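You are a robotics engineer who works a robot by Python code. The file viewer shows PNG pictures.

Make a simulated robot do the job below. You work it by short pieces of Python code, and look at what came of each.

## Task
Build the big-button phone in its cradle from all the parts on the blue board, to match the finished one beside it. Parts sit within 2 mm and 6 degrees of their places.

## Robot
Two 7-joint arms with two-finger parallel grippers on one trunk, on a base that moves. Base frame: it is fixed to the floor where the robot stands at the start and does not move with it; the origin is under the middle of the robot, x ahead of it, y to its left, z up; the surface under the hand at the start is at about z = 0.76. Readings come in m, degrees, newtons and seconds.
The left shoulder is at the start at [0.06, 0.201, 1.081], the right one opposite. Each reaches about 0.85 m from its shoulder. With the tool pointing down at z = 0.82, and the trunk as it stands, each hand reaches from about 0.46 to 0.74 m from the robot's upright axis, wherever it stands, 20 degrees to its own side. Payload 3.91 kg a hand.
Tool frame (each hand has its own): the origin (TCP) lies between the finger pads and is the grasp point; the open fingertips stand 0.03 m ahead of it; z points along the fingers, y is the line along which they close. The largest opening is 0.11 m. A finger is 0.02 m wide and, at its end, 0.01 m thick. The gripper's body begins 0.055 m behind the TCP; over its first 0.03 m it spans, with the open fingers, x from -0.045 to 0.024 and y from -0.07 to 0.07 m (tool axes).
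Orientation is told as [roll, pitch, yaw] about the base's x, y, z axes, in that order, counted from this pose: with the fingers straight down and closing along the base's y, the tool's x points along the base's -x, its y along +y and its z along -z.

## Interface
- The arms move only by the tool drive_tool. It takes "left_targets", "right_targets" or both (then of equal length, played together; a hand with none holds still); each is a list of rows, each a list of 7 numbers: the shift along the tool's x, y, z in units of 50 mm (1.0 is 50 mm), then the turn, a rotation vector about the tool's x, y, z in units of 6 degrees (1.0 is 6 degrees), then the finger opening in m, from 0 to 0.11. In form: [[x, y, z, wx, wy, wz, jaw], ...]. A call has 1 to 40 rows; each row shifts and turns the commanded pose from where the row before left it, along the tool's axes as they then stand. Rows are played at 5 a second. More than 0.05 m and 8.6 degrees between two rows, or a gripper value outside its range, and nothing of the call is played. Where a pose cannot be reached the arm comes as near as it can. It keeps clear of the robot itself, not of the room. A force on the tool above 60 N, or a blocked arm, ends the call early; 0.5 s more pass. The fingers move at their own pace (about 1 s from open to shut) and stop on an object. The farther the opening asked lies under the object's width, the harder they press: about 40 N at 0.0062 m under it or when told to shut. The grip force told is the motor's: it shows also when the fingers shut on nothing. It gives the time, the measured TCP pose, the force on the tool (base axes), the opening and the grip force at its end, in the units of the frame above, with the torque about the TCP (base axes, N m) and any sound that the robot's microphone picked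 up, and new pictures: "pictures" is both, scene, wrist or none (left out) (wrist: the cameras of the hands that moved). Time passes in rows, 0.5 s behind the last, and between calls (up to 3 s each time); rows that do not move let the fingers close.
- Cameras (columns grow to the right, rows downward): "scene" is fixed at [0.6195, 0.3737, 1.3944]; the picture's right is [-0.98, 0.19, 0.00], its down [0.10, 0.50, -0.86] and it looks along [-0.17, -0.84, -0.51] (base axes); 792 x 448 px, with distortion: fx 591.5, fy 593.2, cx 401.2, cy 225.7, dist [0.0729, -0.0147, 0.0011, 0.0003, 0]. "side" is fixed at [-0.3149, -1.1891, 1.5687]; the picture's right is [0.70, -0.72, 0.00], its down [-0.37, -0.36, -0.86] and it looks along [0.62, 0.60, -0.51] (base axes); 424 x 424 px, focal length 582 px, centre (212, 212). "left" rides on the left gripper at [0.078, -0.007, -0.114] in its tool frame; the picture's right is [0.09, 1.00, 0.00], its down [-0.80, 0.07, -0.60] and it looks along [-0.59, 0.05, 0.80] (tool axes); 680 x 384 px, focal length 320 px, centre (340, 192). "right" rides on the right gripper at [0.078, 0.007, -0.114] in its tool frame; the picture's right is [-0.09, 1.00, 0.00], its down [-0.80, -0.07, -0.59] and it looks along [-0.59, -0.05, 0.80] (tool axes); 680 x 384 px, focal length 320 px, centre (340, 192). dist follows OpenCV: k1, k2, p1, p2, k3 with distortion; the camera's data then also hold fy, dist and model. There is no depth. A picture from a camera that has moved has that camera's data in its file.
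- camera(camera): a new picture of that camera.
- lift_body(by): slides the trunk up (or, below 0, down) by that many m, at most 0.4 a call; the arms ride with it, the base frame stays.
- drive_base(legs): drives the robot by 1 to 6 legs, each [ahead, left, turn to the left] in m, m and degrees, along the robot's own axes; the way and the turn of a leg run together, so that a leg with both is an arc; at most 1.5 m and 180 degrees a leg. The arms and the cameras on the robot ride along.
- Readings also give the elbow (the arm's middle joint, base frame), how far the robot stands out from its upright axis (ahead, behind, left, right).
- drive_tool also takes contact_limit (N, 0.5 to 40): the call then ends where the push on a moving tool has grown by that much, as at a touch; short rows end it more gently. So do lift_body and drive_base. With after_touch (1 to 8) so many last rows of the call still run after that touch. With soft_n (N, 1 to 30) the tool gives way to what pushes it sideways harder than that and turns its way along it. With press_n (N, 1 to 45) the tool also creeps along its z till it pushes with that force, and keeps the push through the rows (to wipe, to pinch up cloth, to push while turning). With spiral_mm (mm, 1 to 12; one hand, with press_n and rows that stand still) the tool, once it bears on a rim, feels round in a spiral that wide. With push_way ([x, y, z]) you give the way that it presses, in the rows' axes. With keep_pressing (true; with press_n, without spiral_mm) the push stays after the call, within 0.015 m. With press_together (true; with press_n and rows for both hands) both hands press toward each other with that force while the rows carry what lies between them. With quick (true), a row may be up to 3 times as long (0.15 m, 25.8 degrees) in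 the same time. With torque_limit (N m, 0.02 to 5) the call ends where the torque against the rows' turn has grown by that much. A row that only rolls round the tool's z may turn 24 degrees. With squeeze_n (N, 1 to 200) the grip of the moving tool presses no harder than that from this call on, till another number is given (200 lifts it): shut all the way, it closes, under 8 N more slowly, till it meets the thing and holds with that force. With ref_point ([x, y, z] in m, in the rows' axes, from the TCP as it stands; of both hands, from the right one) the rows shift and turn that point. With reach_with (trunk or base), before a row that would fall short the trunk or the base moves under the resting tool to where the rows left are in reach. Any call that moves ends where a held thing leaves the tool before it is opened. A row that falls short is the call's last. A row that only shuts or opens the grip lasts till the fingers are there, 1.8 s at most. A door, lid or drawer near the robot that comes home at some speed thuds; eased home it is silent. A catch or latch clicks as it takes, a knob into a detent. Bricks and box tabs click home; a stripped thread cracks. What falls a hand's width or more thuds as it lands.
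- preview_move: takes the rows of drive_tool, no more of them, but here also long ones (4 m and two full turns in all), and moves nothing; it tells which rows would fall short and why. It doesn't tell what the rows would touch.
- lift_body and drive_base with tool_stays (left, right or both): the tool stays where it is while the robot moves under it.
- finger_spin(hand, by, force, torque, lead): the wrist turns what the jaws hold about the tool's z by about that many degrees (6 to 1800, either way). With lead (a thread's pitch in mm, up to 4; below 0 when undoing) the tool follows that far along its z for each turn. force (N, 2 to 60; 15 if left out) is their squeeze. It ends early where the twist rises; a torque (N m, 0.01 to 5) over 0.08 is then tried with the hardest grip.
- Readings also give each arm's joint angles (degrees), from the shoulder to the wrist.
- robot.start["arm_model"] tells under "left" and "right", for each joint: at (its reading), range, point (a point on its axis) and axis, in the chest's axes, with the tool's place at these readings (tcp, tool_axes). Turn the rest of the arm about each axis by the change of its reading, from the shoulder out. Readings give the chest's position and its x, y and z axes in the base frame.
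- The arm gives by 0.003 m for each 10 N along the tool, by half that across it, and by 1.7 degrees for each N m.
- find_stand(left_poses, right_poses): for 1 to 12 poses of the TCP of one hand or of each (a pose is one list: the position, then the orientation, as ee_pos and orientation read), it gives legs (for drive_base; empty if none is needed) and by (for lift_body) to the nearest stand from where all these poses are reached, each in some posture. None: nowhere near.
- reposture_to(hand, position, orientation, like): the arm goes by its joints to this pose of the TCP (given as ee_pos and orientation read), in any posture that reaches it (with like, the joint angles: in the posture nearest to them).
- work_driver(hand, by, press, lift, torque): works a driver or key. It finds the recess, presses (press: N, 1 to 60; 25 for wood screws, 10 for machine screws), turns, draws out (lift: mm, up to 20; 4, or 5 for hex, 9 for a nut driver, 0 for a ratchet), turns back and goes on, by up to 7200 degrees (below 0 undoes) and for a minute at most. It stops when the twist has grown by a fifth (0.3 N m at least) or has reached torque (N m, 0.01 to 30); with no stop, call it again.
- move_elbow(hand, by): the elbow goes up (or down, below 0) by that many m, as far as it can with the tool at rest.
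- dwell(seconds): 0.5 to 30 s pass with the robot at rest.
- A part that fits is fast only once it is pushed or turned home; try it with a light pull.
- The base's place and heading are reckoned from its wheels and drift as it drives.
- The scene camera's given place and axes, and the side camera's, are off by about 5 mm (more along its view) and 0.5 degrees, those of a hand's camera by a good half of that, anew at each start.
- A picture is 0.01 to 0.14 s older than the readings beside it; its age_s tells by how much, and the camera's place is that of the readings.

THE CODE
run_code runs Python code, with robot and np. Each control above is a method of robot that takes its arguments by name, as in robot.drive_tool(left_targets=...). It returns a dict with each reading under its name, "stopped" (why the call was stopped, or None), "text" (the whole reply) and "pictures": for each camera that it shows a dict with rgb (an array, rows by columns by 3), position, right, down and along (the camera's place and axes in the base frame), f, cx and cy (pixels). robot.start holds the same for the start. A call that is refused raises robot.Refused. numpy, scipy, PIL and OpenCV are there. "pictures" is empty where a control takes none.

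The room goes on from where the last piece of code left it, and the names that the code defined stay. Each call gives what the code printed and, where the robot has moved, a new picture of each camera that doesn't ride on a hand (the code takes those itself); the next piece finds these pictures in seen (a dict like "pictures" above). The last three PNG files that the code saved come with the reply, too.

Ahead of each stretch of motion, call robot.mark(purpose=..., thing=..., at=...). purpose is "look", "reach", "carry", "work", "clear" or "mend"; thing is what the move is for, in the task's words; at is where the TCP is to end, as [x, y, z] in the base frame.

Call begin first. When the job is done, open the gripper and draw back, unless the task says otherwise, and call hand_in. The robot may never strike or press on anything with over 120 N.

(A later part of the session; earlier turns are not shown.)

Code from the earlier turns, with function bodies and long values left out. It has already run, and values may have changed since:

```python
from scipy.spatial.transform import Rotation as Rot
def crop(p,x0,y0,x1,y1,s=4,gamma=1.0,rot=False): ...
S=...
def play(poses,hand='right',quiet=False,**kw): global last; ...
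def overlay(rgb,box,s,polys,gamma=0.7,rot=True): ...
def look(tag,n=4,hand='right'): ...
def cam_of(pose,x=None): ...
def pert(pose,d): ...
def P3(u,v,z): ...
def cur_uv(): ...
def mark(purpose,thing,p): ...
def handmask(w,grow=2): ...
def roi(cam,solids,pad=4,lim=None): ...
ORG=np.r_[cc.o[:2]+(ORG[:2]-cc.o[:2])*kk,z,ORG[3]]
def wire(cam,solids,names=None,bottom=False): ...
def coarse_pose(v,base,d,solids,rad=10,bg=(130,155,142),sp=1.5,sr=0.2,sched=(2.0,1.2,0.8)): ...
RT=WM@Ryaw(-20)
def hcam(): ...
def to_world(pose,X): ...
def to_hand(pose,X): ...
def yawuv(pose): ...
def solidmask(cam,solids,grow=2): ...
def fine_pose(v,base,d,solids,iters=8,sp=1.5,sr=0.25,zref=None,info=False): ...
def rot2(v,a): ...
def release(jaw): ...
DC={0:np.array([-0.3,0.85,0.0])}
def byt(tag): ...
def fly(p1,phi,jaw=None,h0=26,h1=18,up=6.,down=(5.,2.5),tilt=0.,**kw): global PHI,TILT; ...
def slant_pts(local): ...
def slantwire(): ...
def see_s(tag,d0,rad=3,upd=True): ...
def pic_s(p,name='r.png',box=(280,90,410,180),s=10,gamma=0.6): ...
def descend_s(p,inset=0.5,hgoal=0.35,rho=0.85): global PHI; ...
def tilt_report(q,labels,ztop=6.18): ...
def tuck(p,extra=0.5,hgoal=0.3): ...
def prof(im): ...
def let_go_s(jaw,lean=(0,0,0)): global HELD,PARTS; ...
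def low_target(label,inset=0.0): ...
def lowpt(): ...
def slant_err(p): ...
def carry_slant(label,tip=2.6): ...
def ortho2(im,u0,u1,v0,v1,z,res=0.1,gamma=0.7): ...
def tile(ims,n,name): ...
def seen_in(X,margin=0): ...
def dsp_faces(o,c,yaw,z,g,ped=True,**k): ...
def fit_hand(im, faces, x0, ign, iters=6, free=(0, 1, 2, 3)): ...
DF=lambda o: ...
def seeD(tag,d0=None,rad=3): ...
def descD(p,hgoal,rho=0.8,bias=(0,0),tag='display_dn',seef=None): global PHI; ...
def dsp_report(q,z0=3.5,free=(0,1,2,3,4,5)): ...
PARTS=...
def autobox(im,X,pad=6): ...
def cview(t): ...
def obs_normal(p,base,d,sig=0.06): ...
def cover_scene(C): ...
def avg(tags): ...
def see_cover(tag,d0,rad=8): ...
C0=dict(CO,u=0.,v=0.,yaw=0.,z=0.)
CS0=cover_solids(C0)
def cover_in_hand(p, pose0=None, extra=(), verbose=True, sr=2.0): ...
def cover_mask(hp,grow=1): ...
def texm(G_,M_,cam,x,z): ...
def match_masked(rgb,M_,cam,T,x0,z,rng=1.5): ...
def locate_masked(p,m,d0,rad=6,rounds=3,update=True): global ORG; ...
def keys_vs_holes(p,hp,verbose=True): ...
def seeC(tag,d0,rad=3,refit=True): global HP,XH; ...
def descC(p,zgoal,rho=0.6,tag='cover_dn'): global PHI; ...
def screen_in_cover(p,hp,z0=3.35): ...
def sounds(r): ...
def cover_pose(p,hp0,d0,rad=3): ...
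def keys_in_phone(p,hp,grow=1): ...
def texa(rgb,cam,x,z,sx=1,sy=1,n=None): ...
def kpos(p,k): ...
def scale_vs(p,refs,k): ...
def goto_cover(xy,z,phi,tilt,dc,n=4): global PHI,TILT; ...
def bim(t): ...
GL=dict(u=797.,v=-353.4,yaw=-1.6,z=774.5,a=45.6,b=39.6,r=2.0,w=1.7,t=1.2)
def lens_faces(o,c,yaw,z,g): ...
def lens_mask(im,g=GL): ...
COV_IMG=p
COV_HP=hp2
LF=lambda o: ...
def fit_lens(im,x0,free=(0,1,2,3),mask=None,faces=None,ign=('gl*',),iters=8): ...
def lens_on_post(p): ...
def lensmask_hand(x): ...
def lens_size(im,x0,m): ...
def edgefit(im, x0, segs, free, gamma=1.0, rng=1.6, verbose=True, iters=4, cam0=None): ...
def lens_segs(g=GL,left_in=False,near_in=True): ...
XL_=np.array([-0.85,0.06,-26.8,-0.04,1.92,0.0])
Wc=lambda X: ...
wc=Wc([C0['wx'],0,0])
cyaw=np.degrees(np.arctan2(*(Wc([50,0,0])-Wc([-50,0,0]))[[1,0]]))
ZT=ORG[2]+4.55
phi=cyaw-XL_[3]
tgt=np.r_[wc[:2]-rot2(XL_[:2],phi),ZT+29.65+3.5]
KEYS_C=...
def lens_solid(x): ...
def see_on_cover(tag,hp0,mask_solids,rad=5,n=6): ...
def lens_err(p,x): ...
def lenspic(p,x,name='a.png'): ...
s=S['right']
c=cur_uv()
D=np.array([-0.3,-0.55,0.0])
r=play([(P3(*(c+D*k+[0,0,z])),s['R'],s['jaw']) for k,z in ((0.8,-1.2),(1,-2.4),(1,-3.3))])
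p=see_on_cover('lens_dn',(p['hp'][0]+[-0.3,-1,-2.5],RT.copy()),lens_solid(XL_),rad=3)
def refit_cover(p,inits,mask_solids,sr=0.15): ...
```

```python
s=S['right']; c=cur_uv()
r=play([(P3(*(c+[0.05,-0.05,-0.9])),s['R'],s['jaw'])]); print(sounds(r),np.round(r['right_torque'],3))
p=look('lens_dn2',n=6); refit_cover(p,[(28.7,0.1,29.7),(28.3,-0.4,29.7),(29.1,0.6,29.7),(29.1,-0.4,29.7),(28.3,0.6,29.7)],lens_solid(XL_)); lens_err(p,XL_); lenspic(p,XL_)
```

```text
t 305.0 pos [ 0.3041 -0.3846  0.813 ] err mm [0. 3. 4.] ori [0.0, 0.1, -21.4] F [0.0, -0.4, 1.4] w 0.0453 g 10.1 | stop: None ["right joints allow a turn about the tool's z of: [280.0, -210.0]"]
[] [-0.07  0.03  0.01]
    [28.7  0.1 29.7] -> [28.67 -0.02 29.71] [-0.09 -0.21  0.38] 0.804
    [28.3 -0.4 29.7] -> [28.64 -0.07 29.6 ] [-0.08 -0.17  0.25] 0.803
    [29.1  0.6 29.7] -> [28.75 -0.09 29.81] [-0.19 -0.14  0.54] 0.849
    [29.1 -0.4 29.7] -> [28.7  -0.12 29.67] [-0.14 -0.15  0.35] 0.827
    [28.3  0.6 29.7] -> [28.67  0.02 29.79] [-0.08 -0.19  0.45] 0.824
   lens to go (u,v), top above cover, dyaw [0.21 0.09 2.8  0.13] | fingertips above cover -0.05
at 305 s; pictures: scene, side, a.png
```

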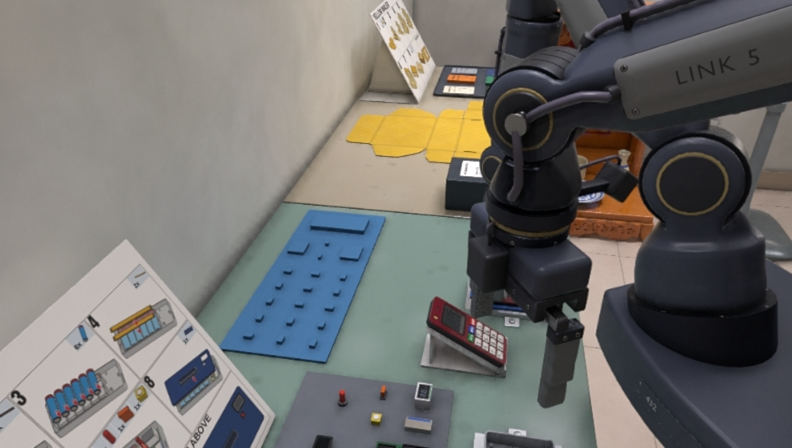

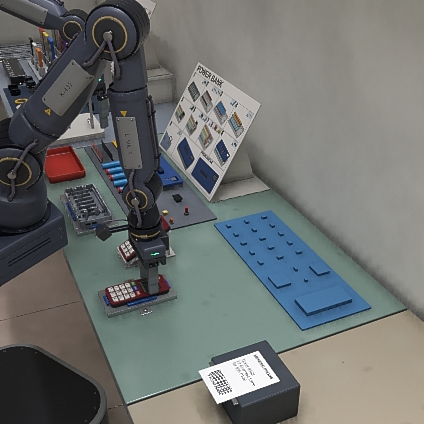

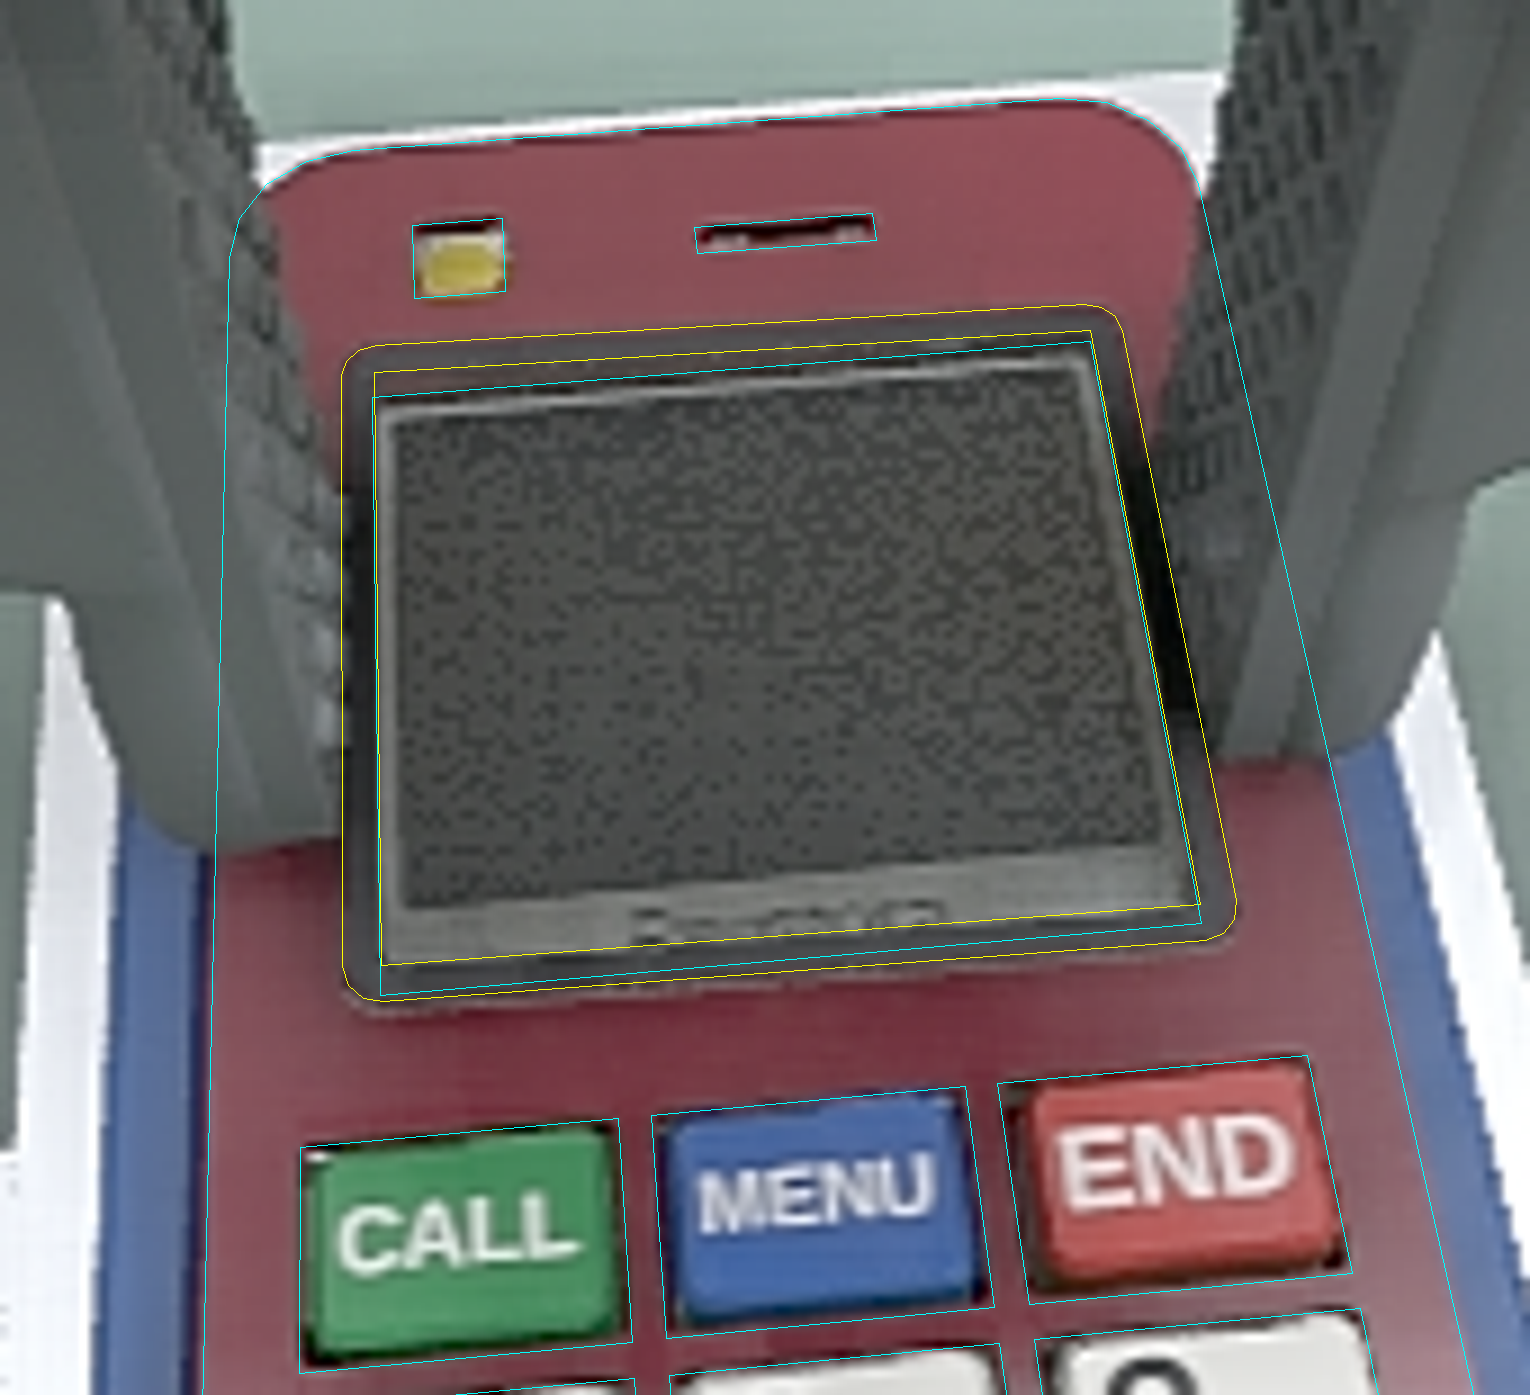

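```python
mark('clear','display lens',P3(*cur_uv()))
r=release(0.0505); print(sounds(r))
q=look('lens_rel',n=8); refit_cover(q,[(28.7,0.0,29.7),(28.3,-0.4,29.7),(29.1,0.6,29.7),(29.1,-0.4,29.7),(28.3,0.6,29.7)],lens_solid(XL_))
def lens_segs2(g=GL):
    a,b,w,t=g['a']/2,g['b']/2,g['w'],g['t']
    return [((b,-a+3,0),(b,a-3,0),(1,0,0),1),((-b+2.5,a,0),(-10,a,0),(0,1,0),1),((10,a,0),(b-2.5,a,0),(0,1,0),1),((-b+2.5,-a,0),(-10,-a,0),(0,-1,0),1),((10,-a,0),(b-2.5,-a,0),(0,-1,0),1),((-b+w,-a+3,0),(-b+w,a-3,0),(1,0,0),1)]
X=to_hand(q['hp'],[C0['wx'],0,1.2]); x=np.r_[X,-yawuv(q['hp']),0,0]; lenspic(q,x)
tile([crop(byt('lens_dn2'),265,90,415,195,8,0.7,True),crop(q,265,90,415,195,8,0.7,True)],1,'b.png')
```

```text
t 305.6 pos [ 0.3043 -0.3841  0.813 ] err mm [0.2 3.5 4. ] ori [0.0, 0.1, -21.4] F [1.2, 1.3, 2.4] w 0.0501 g 0.0 | stop: None ["right joints allow a turn about the tool's z of: [280.0, -210.0]"]
[]
    [28.7  0.  29.7] -> [28.63  0.55 29.66] [-0.06 -0.22  0.37] 0.823
    [28.3 -0.4 29.7] -> [28.6   0.53 29.62] [-0.06 -0.24  0.3 ] 0.829
    [29.1  0.6 29.7] -> [28.68  0.54 29.71] [-0.11 -0.26  0.47] 0.868
    [29.1 -0.4 29.7] -> [28.74  0.47 29.39] [-0.06 -0.2   0.28] 0.911
    [28.3  0.6 29.7] -> [28.65  0.64 29.89] [-0.08 -0.28  0.55] 0.851
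at 306 s; pictures: scene, side, a.png, b.png
```

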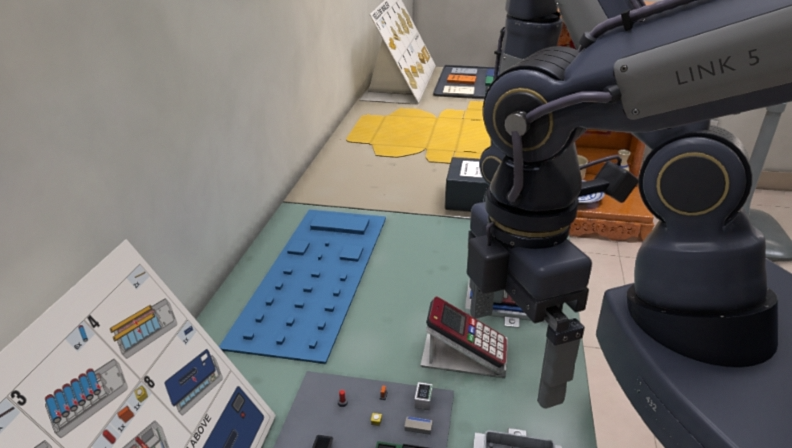

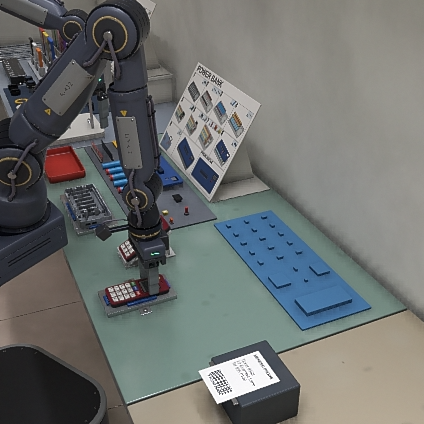

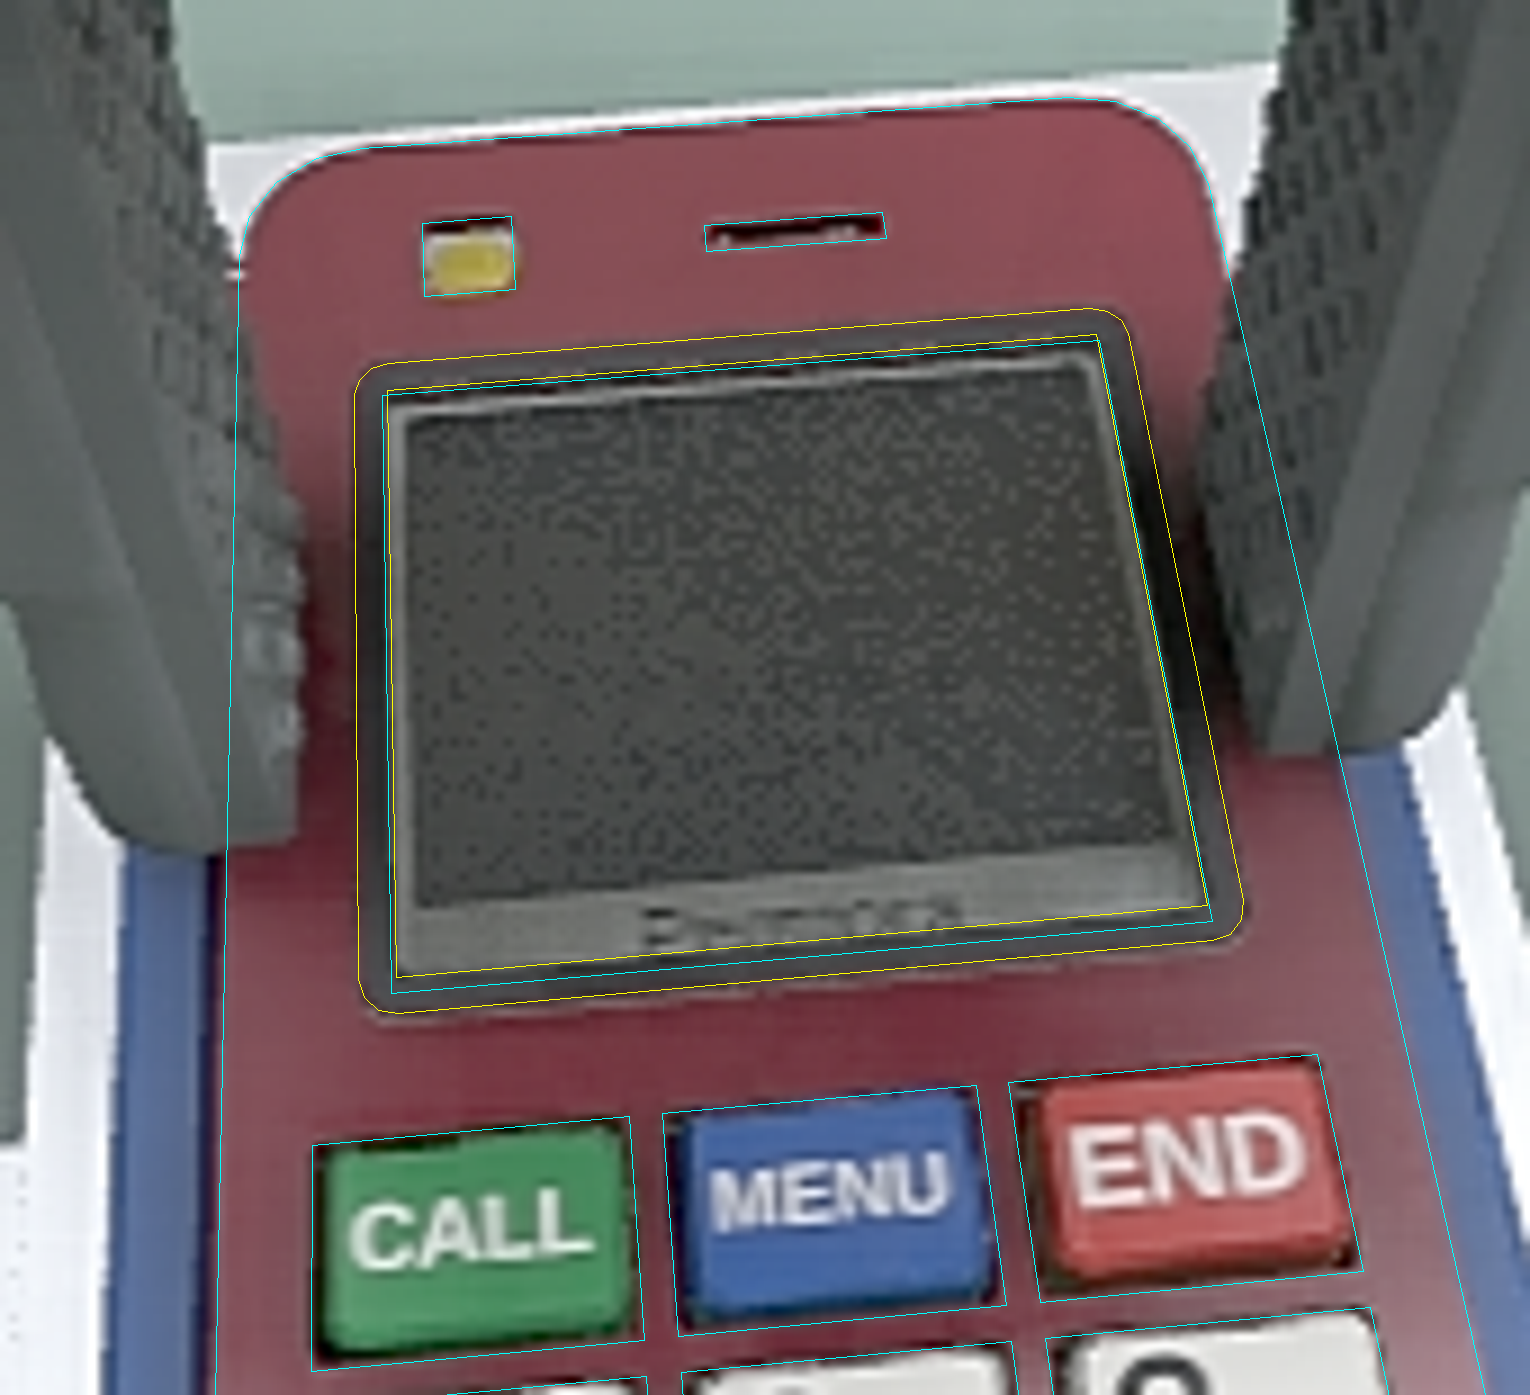

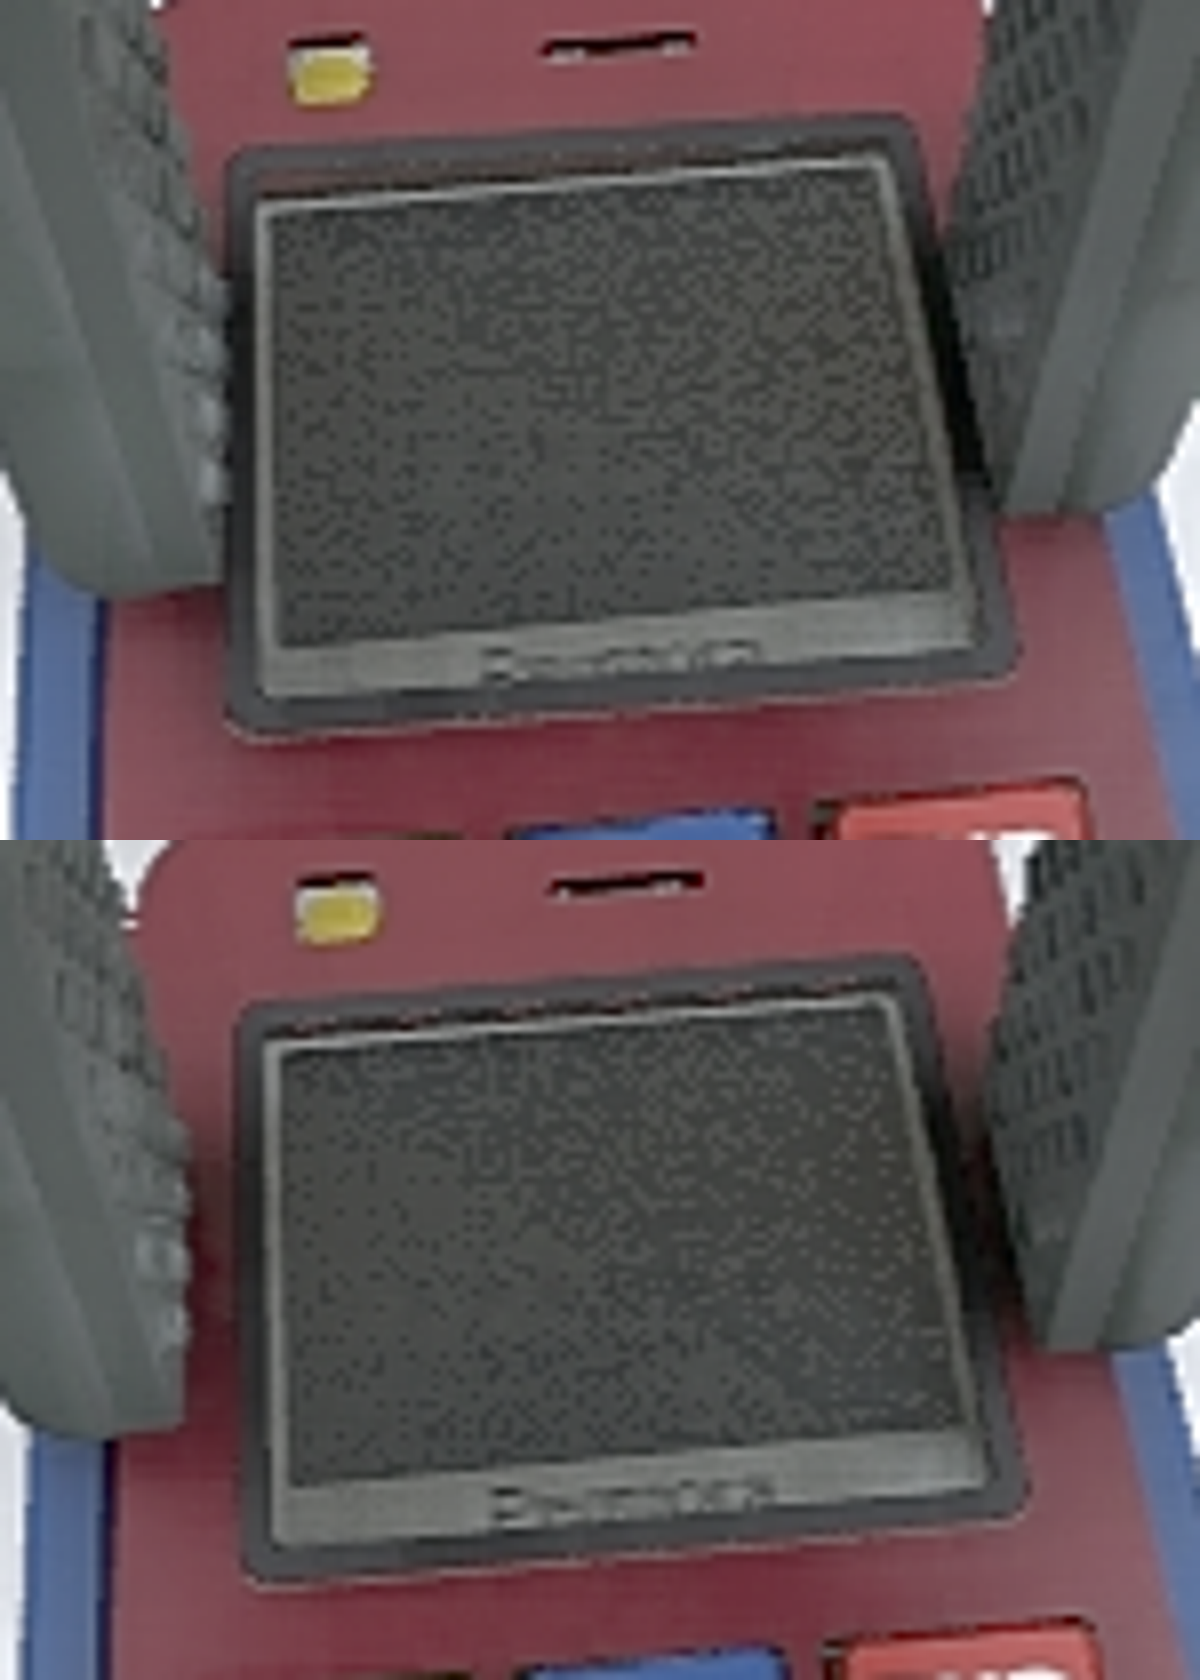

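```python
s=S['right']; c=cur_uv(); R=s['R']; j=s['jaw']; off=np.array([-0.6,-0.3,0])
mark('work','display lens',P3(*(c+off+DC[0]+[0,0,1.9])))
r=play([(P3(*(c+off*k+[0,0,z])),R,jw) for k,z,jw in ((0,3.0,j),(0.5,5.5,j),(1,6.5,j),(1,6.5,0.026))]); print(sounds(r))
assert abs(r['right_width']-0.026)<0.003 and abs(r['right_contact_force'][2])<2.5
r=play([(P3(*(c+off+[0,0,z])),R,0.026) for z in (4.0,2.0,0.3,-1.2,-2.4,-2.4)]); print(sounds(r),np.round(r['right_torque'],3))
p=look('lens_press',n=6)
crop(p,230,40,450,225,7,0.7,True).save('a.png')
```

```text
t 308.5 pos [ 0.3054 -0.3839  0.8184] err mm [2.  3.8 2.9] ori [-0.1, 0.3, -21.3] F [-0.4, -0.2, 0.9] w 0.0263 g 0.1 | stop: None ["right joints allow a turn about the tool's z of: [280.0, -210.0]"]
[]
t 309.9 pos [ 0.3042 -0.3845  0.8141] err mm [0.8 3.2 7.5] ori [-0.1, 0.2, -21.4] F [0.3, 1.1, 16.6] w 0.0263 g 0.4 | stop: None ["right joints allow a turn about the tool's z of: [280.0, -210.0]", 'heard: snap']
['heard: snap'] [ 0.07  0.01 -0.01]
at 310 s; pictures: scene, side, a.png
```

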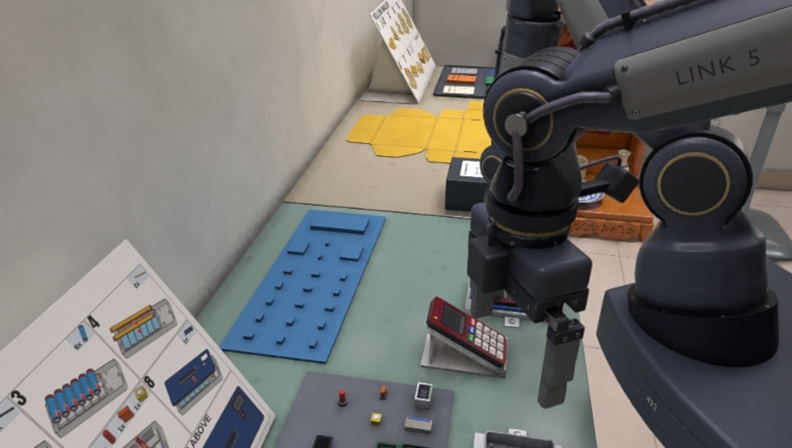

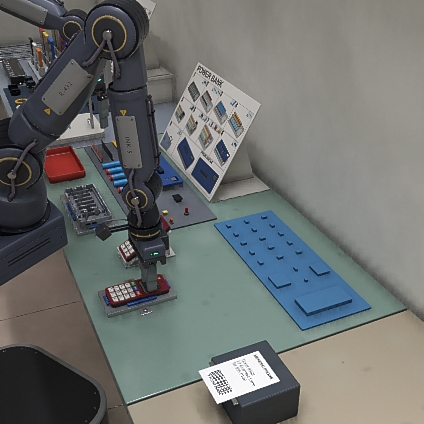

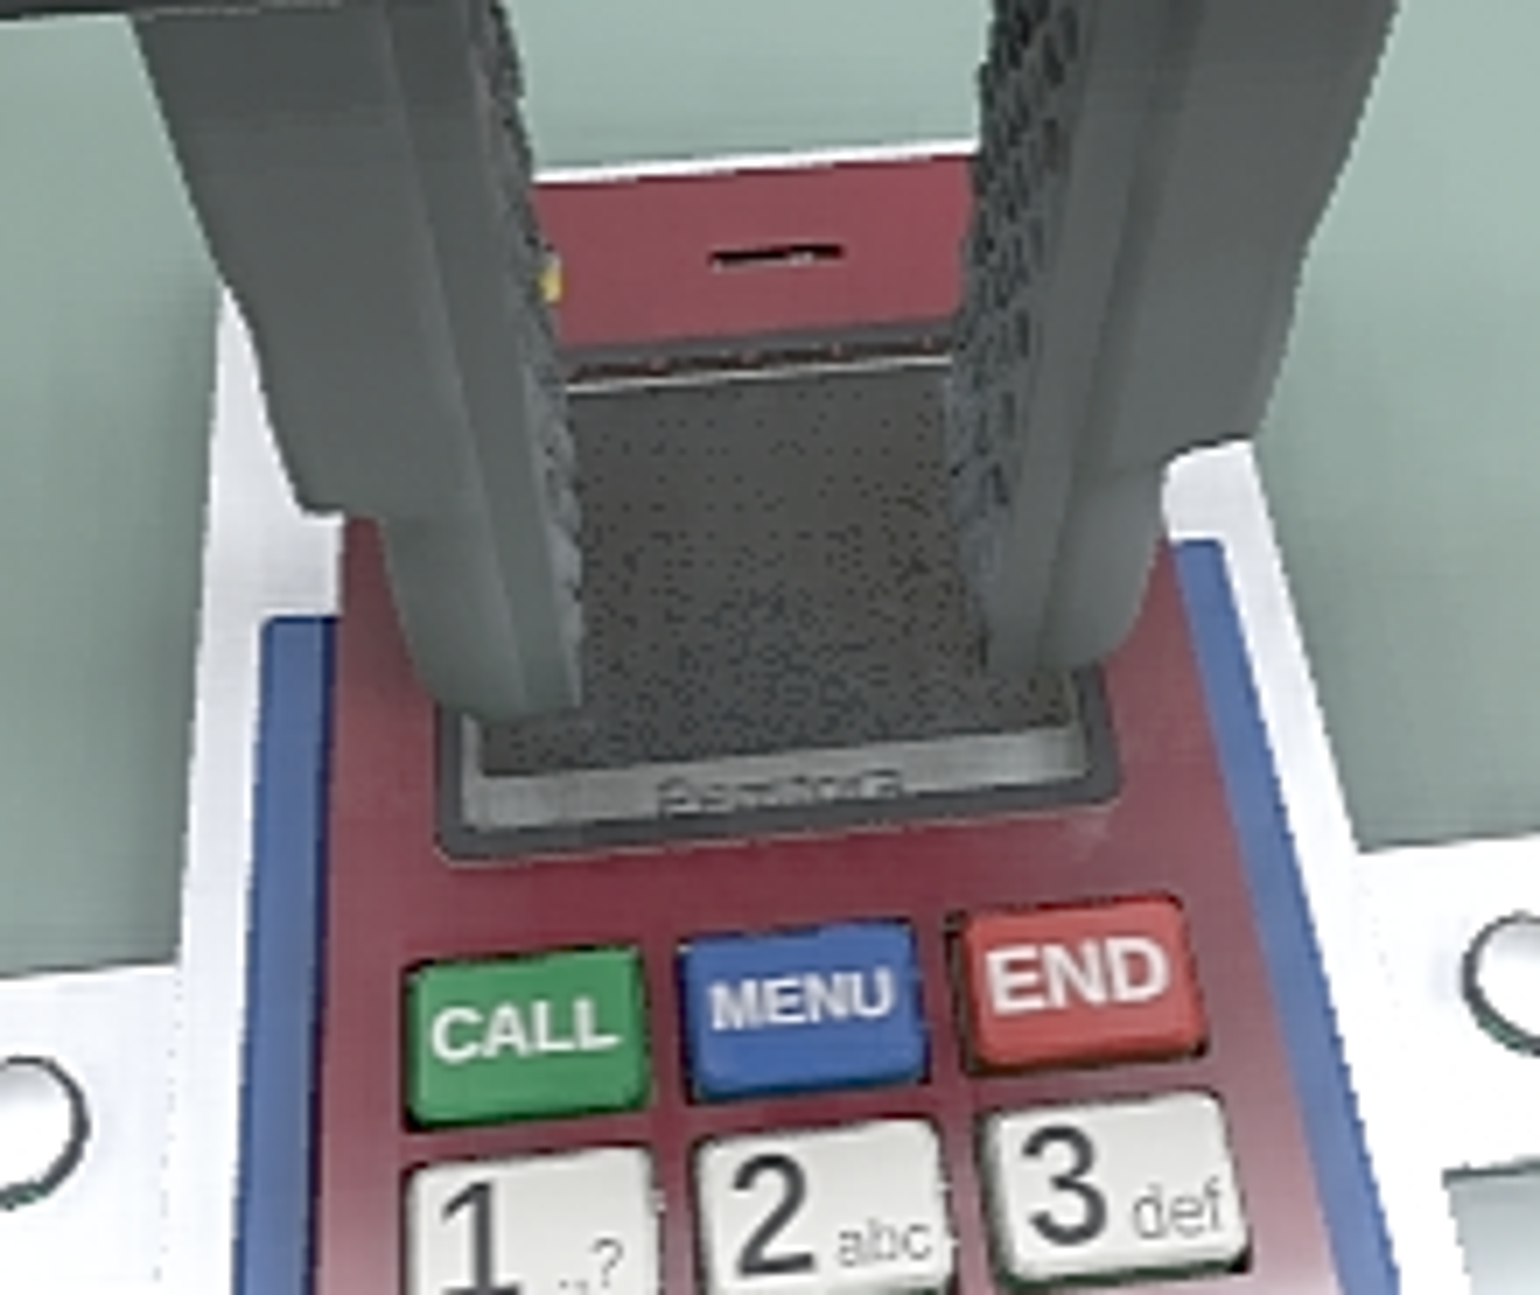

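```python
s=S['right']; c=cur_uv(); R=s['R']
mark('clear','phone',P3(*(c+[0,0,100]+DC[0])))
r=play([(P3(*(c+[0,0,z])),R,jw) for z,jw in ((6,0.026),(16,0.026),(34,0.06),(58,0.11),(80,0.11),(94,0.11),(100,0.11))]); print(sounds(r))
p=look('final',n=8)
crop(p,150,0,680,260,3,0.8,True).save('a.png')
crop(p,270,10,410,190,9,0.75,True).save('b.png')
sd=[robot.camera(camera='side')['pictures']['side']['rgb'].astype(float) for i in range(8)]
SD={'rgb':np.mean(sd,0).astype(np.uint8)}; crop(SD,88,205,188,325,12,0.7).save('c.png')
```

```text
t 311.7 pos [ 0.3021 -0.3859  0.9094] err mm [-1.3  1.8  2.8] ori [0.1, -0.2, -21.5] F [-1.4, -0.6, 0.4] w 0.1099 g 0.1 | stop: None ["right joints allow a turn about the tool's z of: [270.0, -150.0]"]
[]
at 312 s; pictures: scene, side, a.png, b.png, c.png
```

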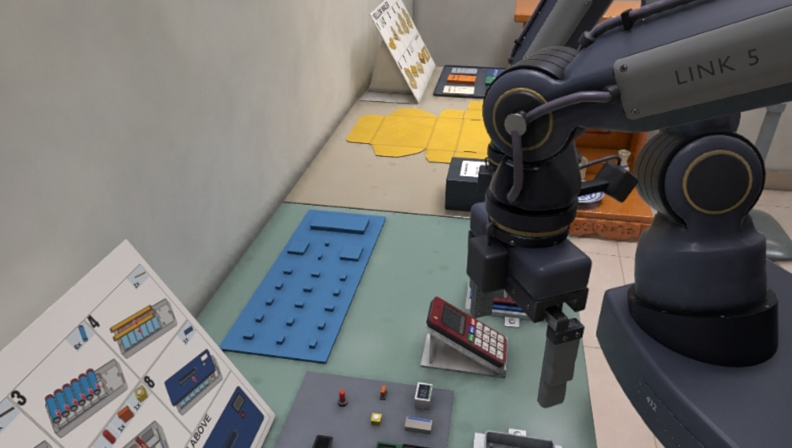

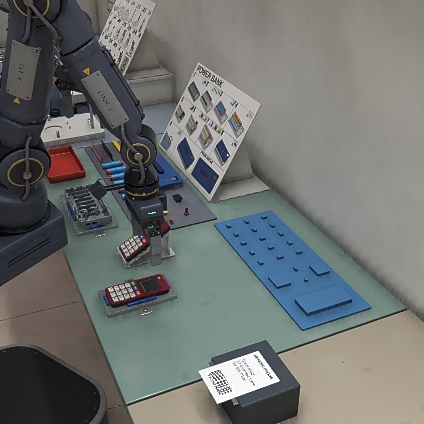

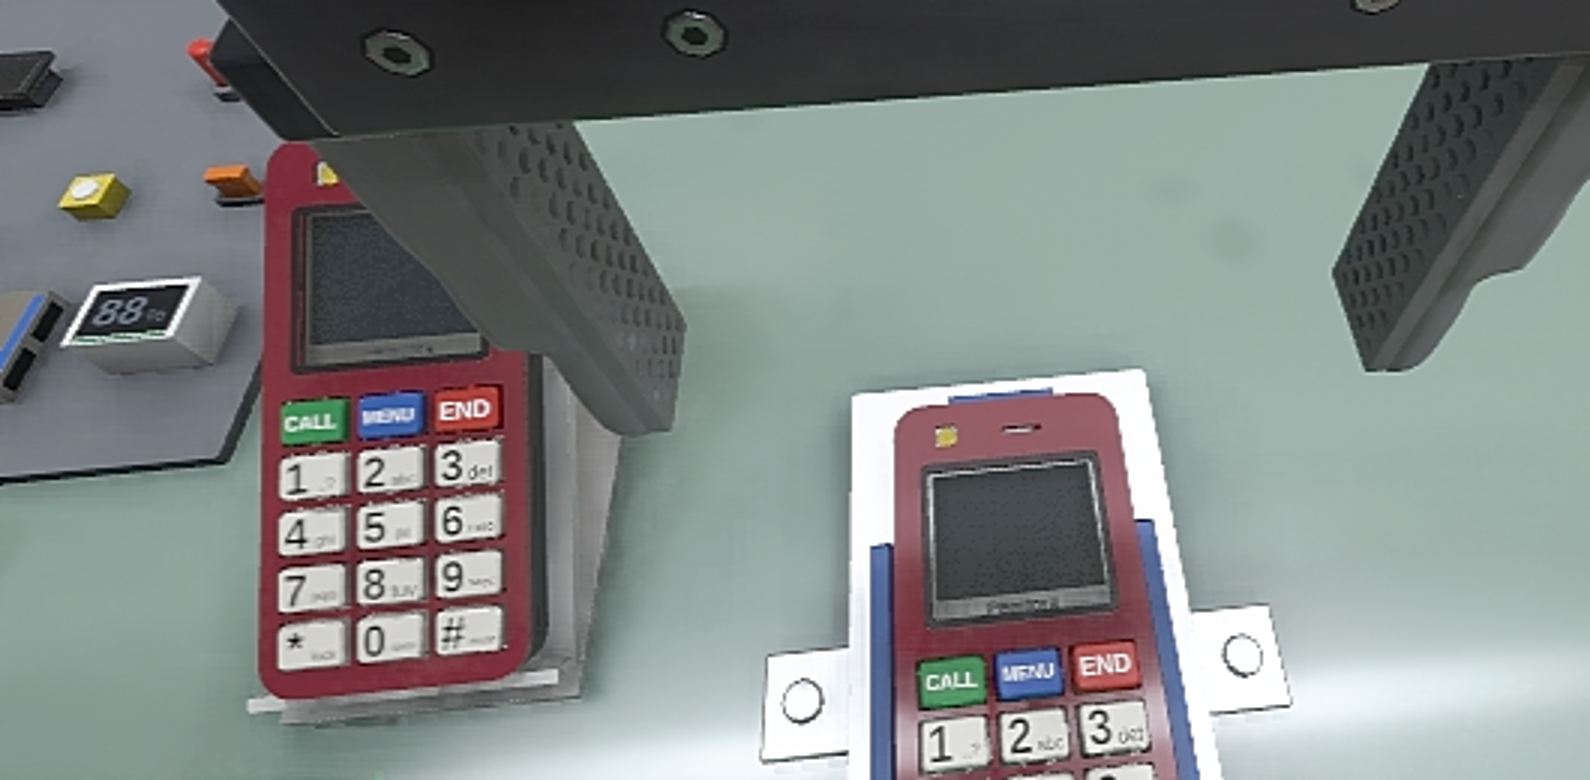

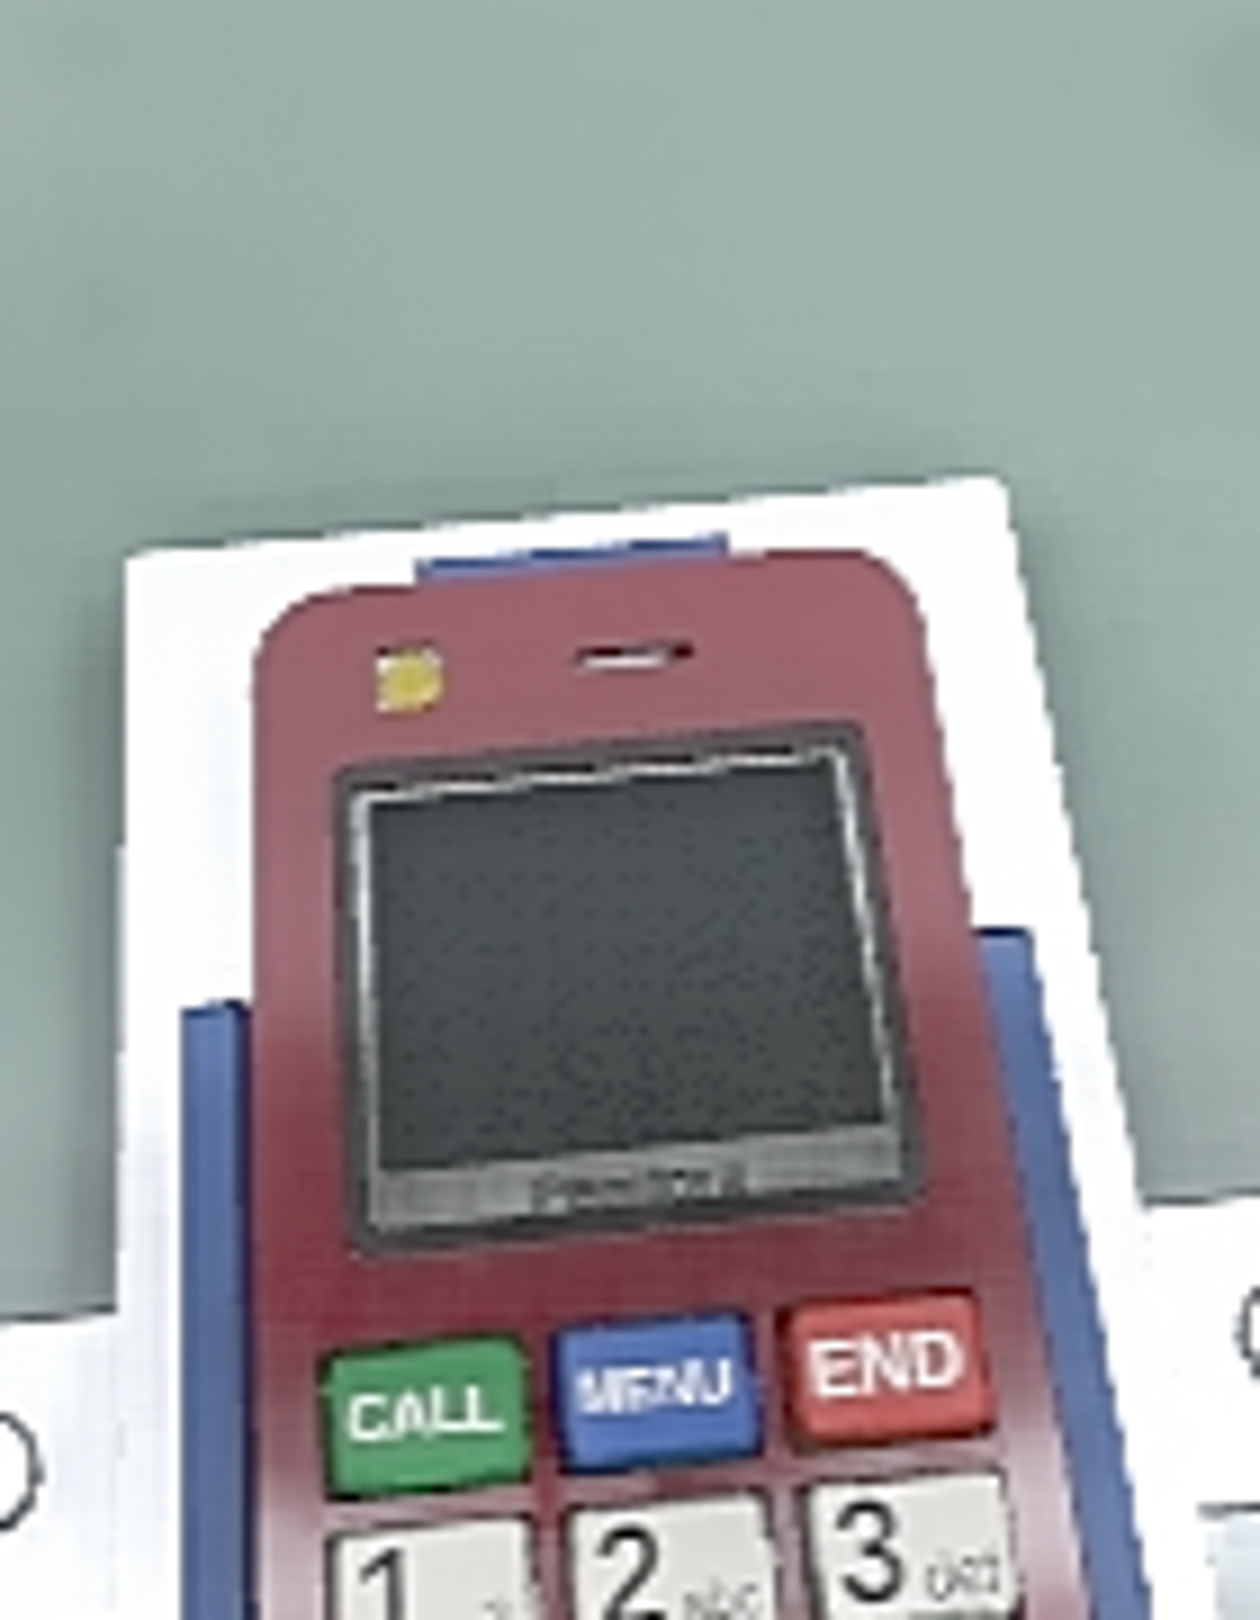

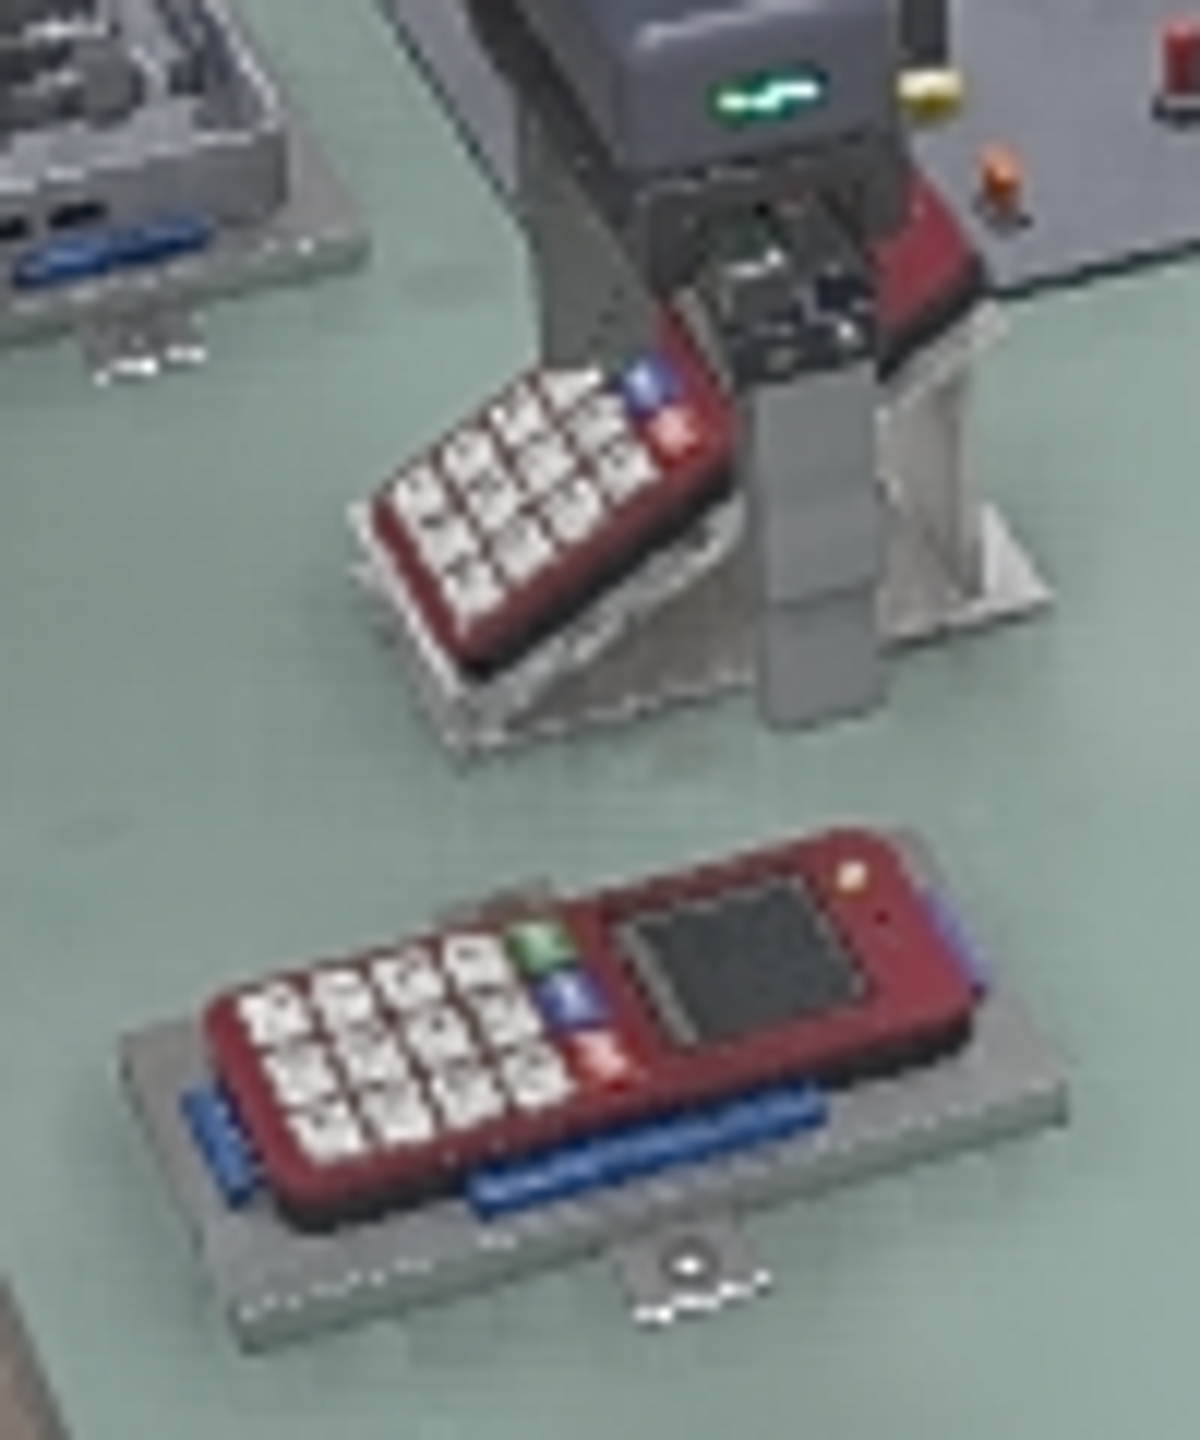

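```python
sc=[robot.camera(camera='scene')['pictures']['scene']['rgb'].astype(float) for i in range(6)]
SC={'rgb':np.mean(sc,0).astype(np.uint8)}
crop(SC,210,195,400,375,8,0.8).save('a.png')
```

```text
at 312 s; pictures: a.png
```

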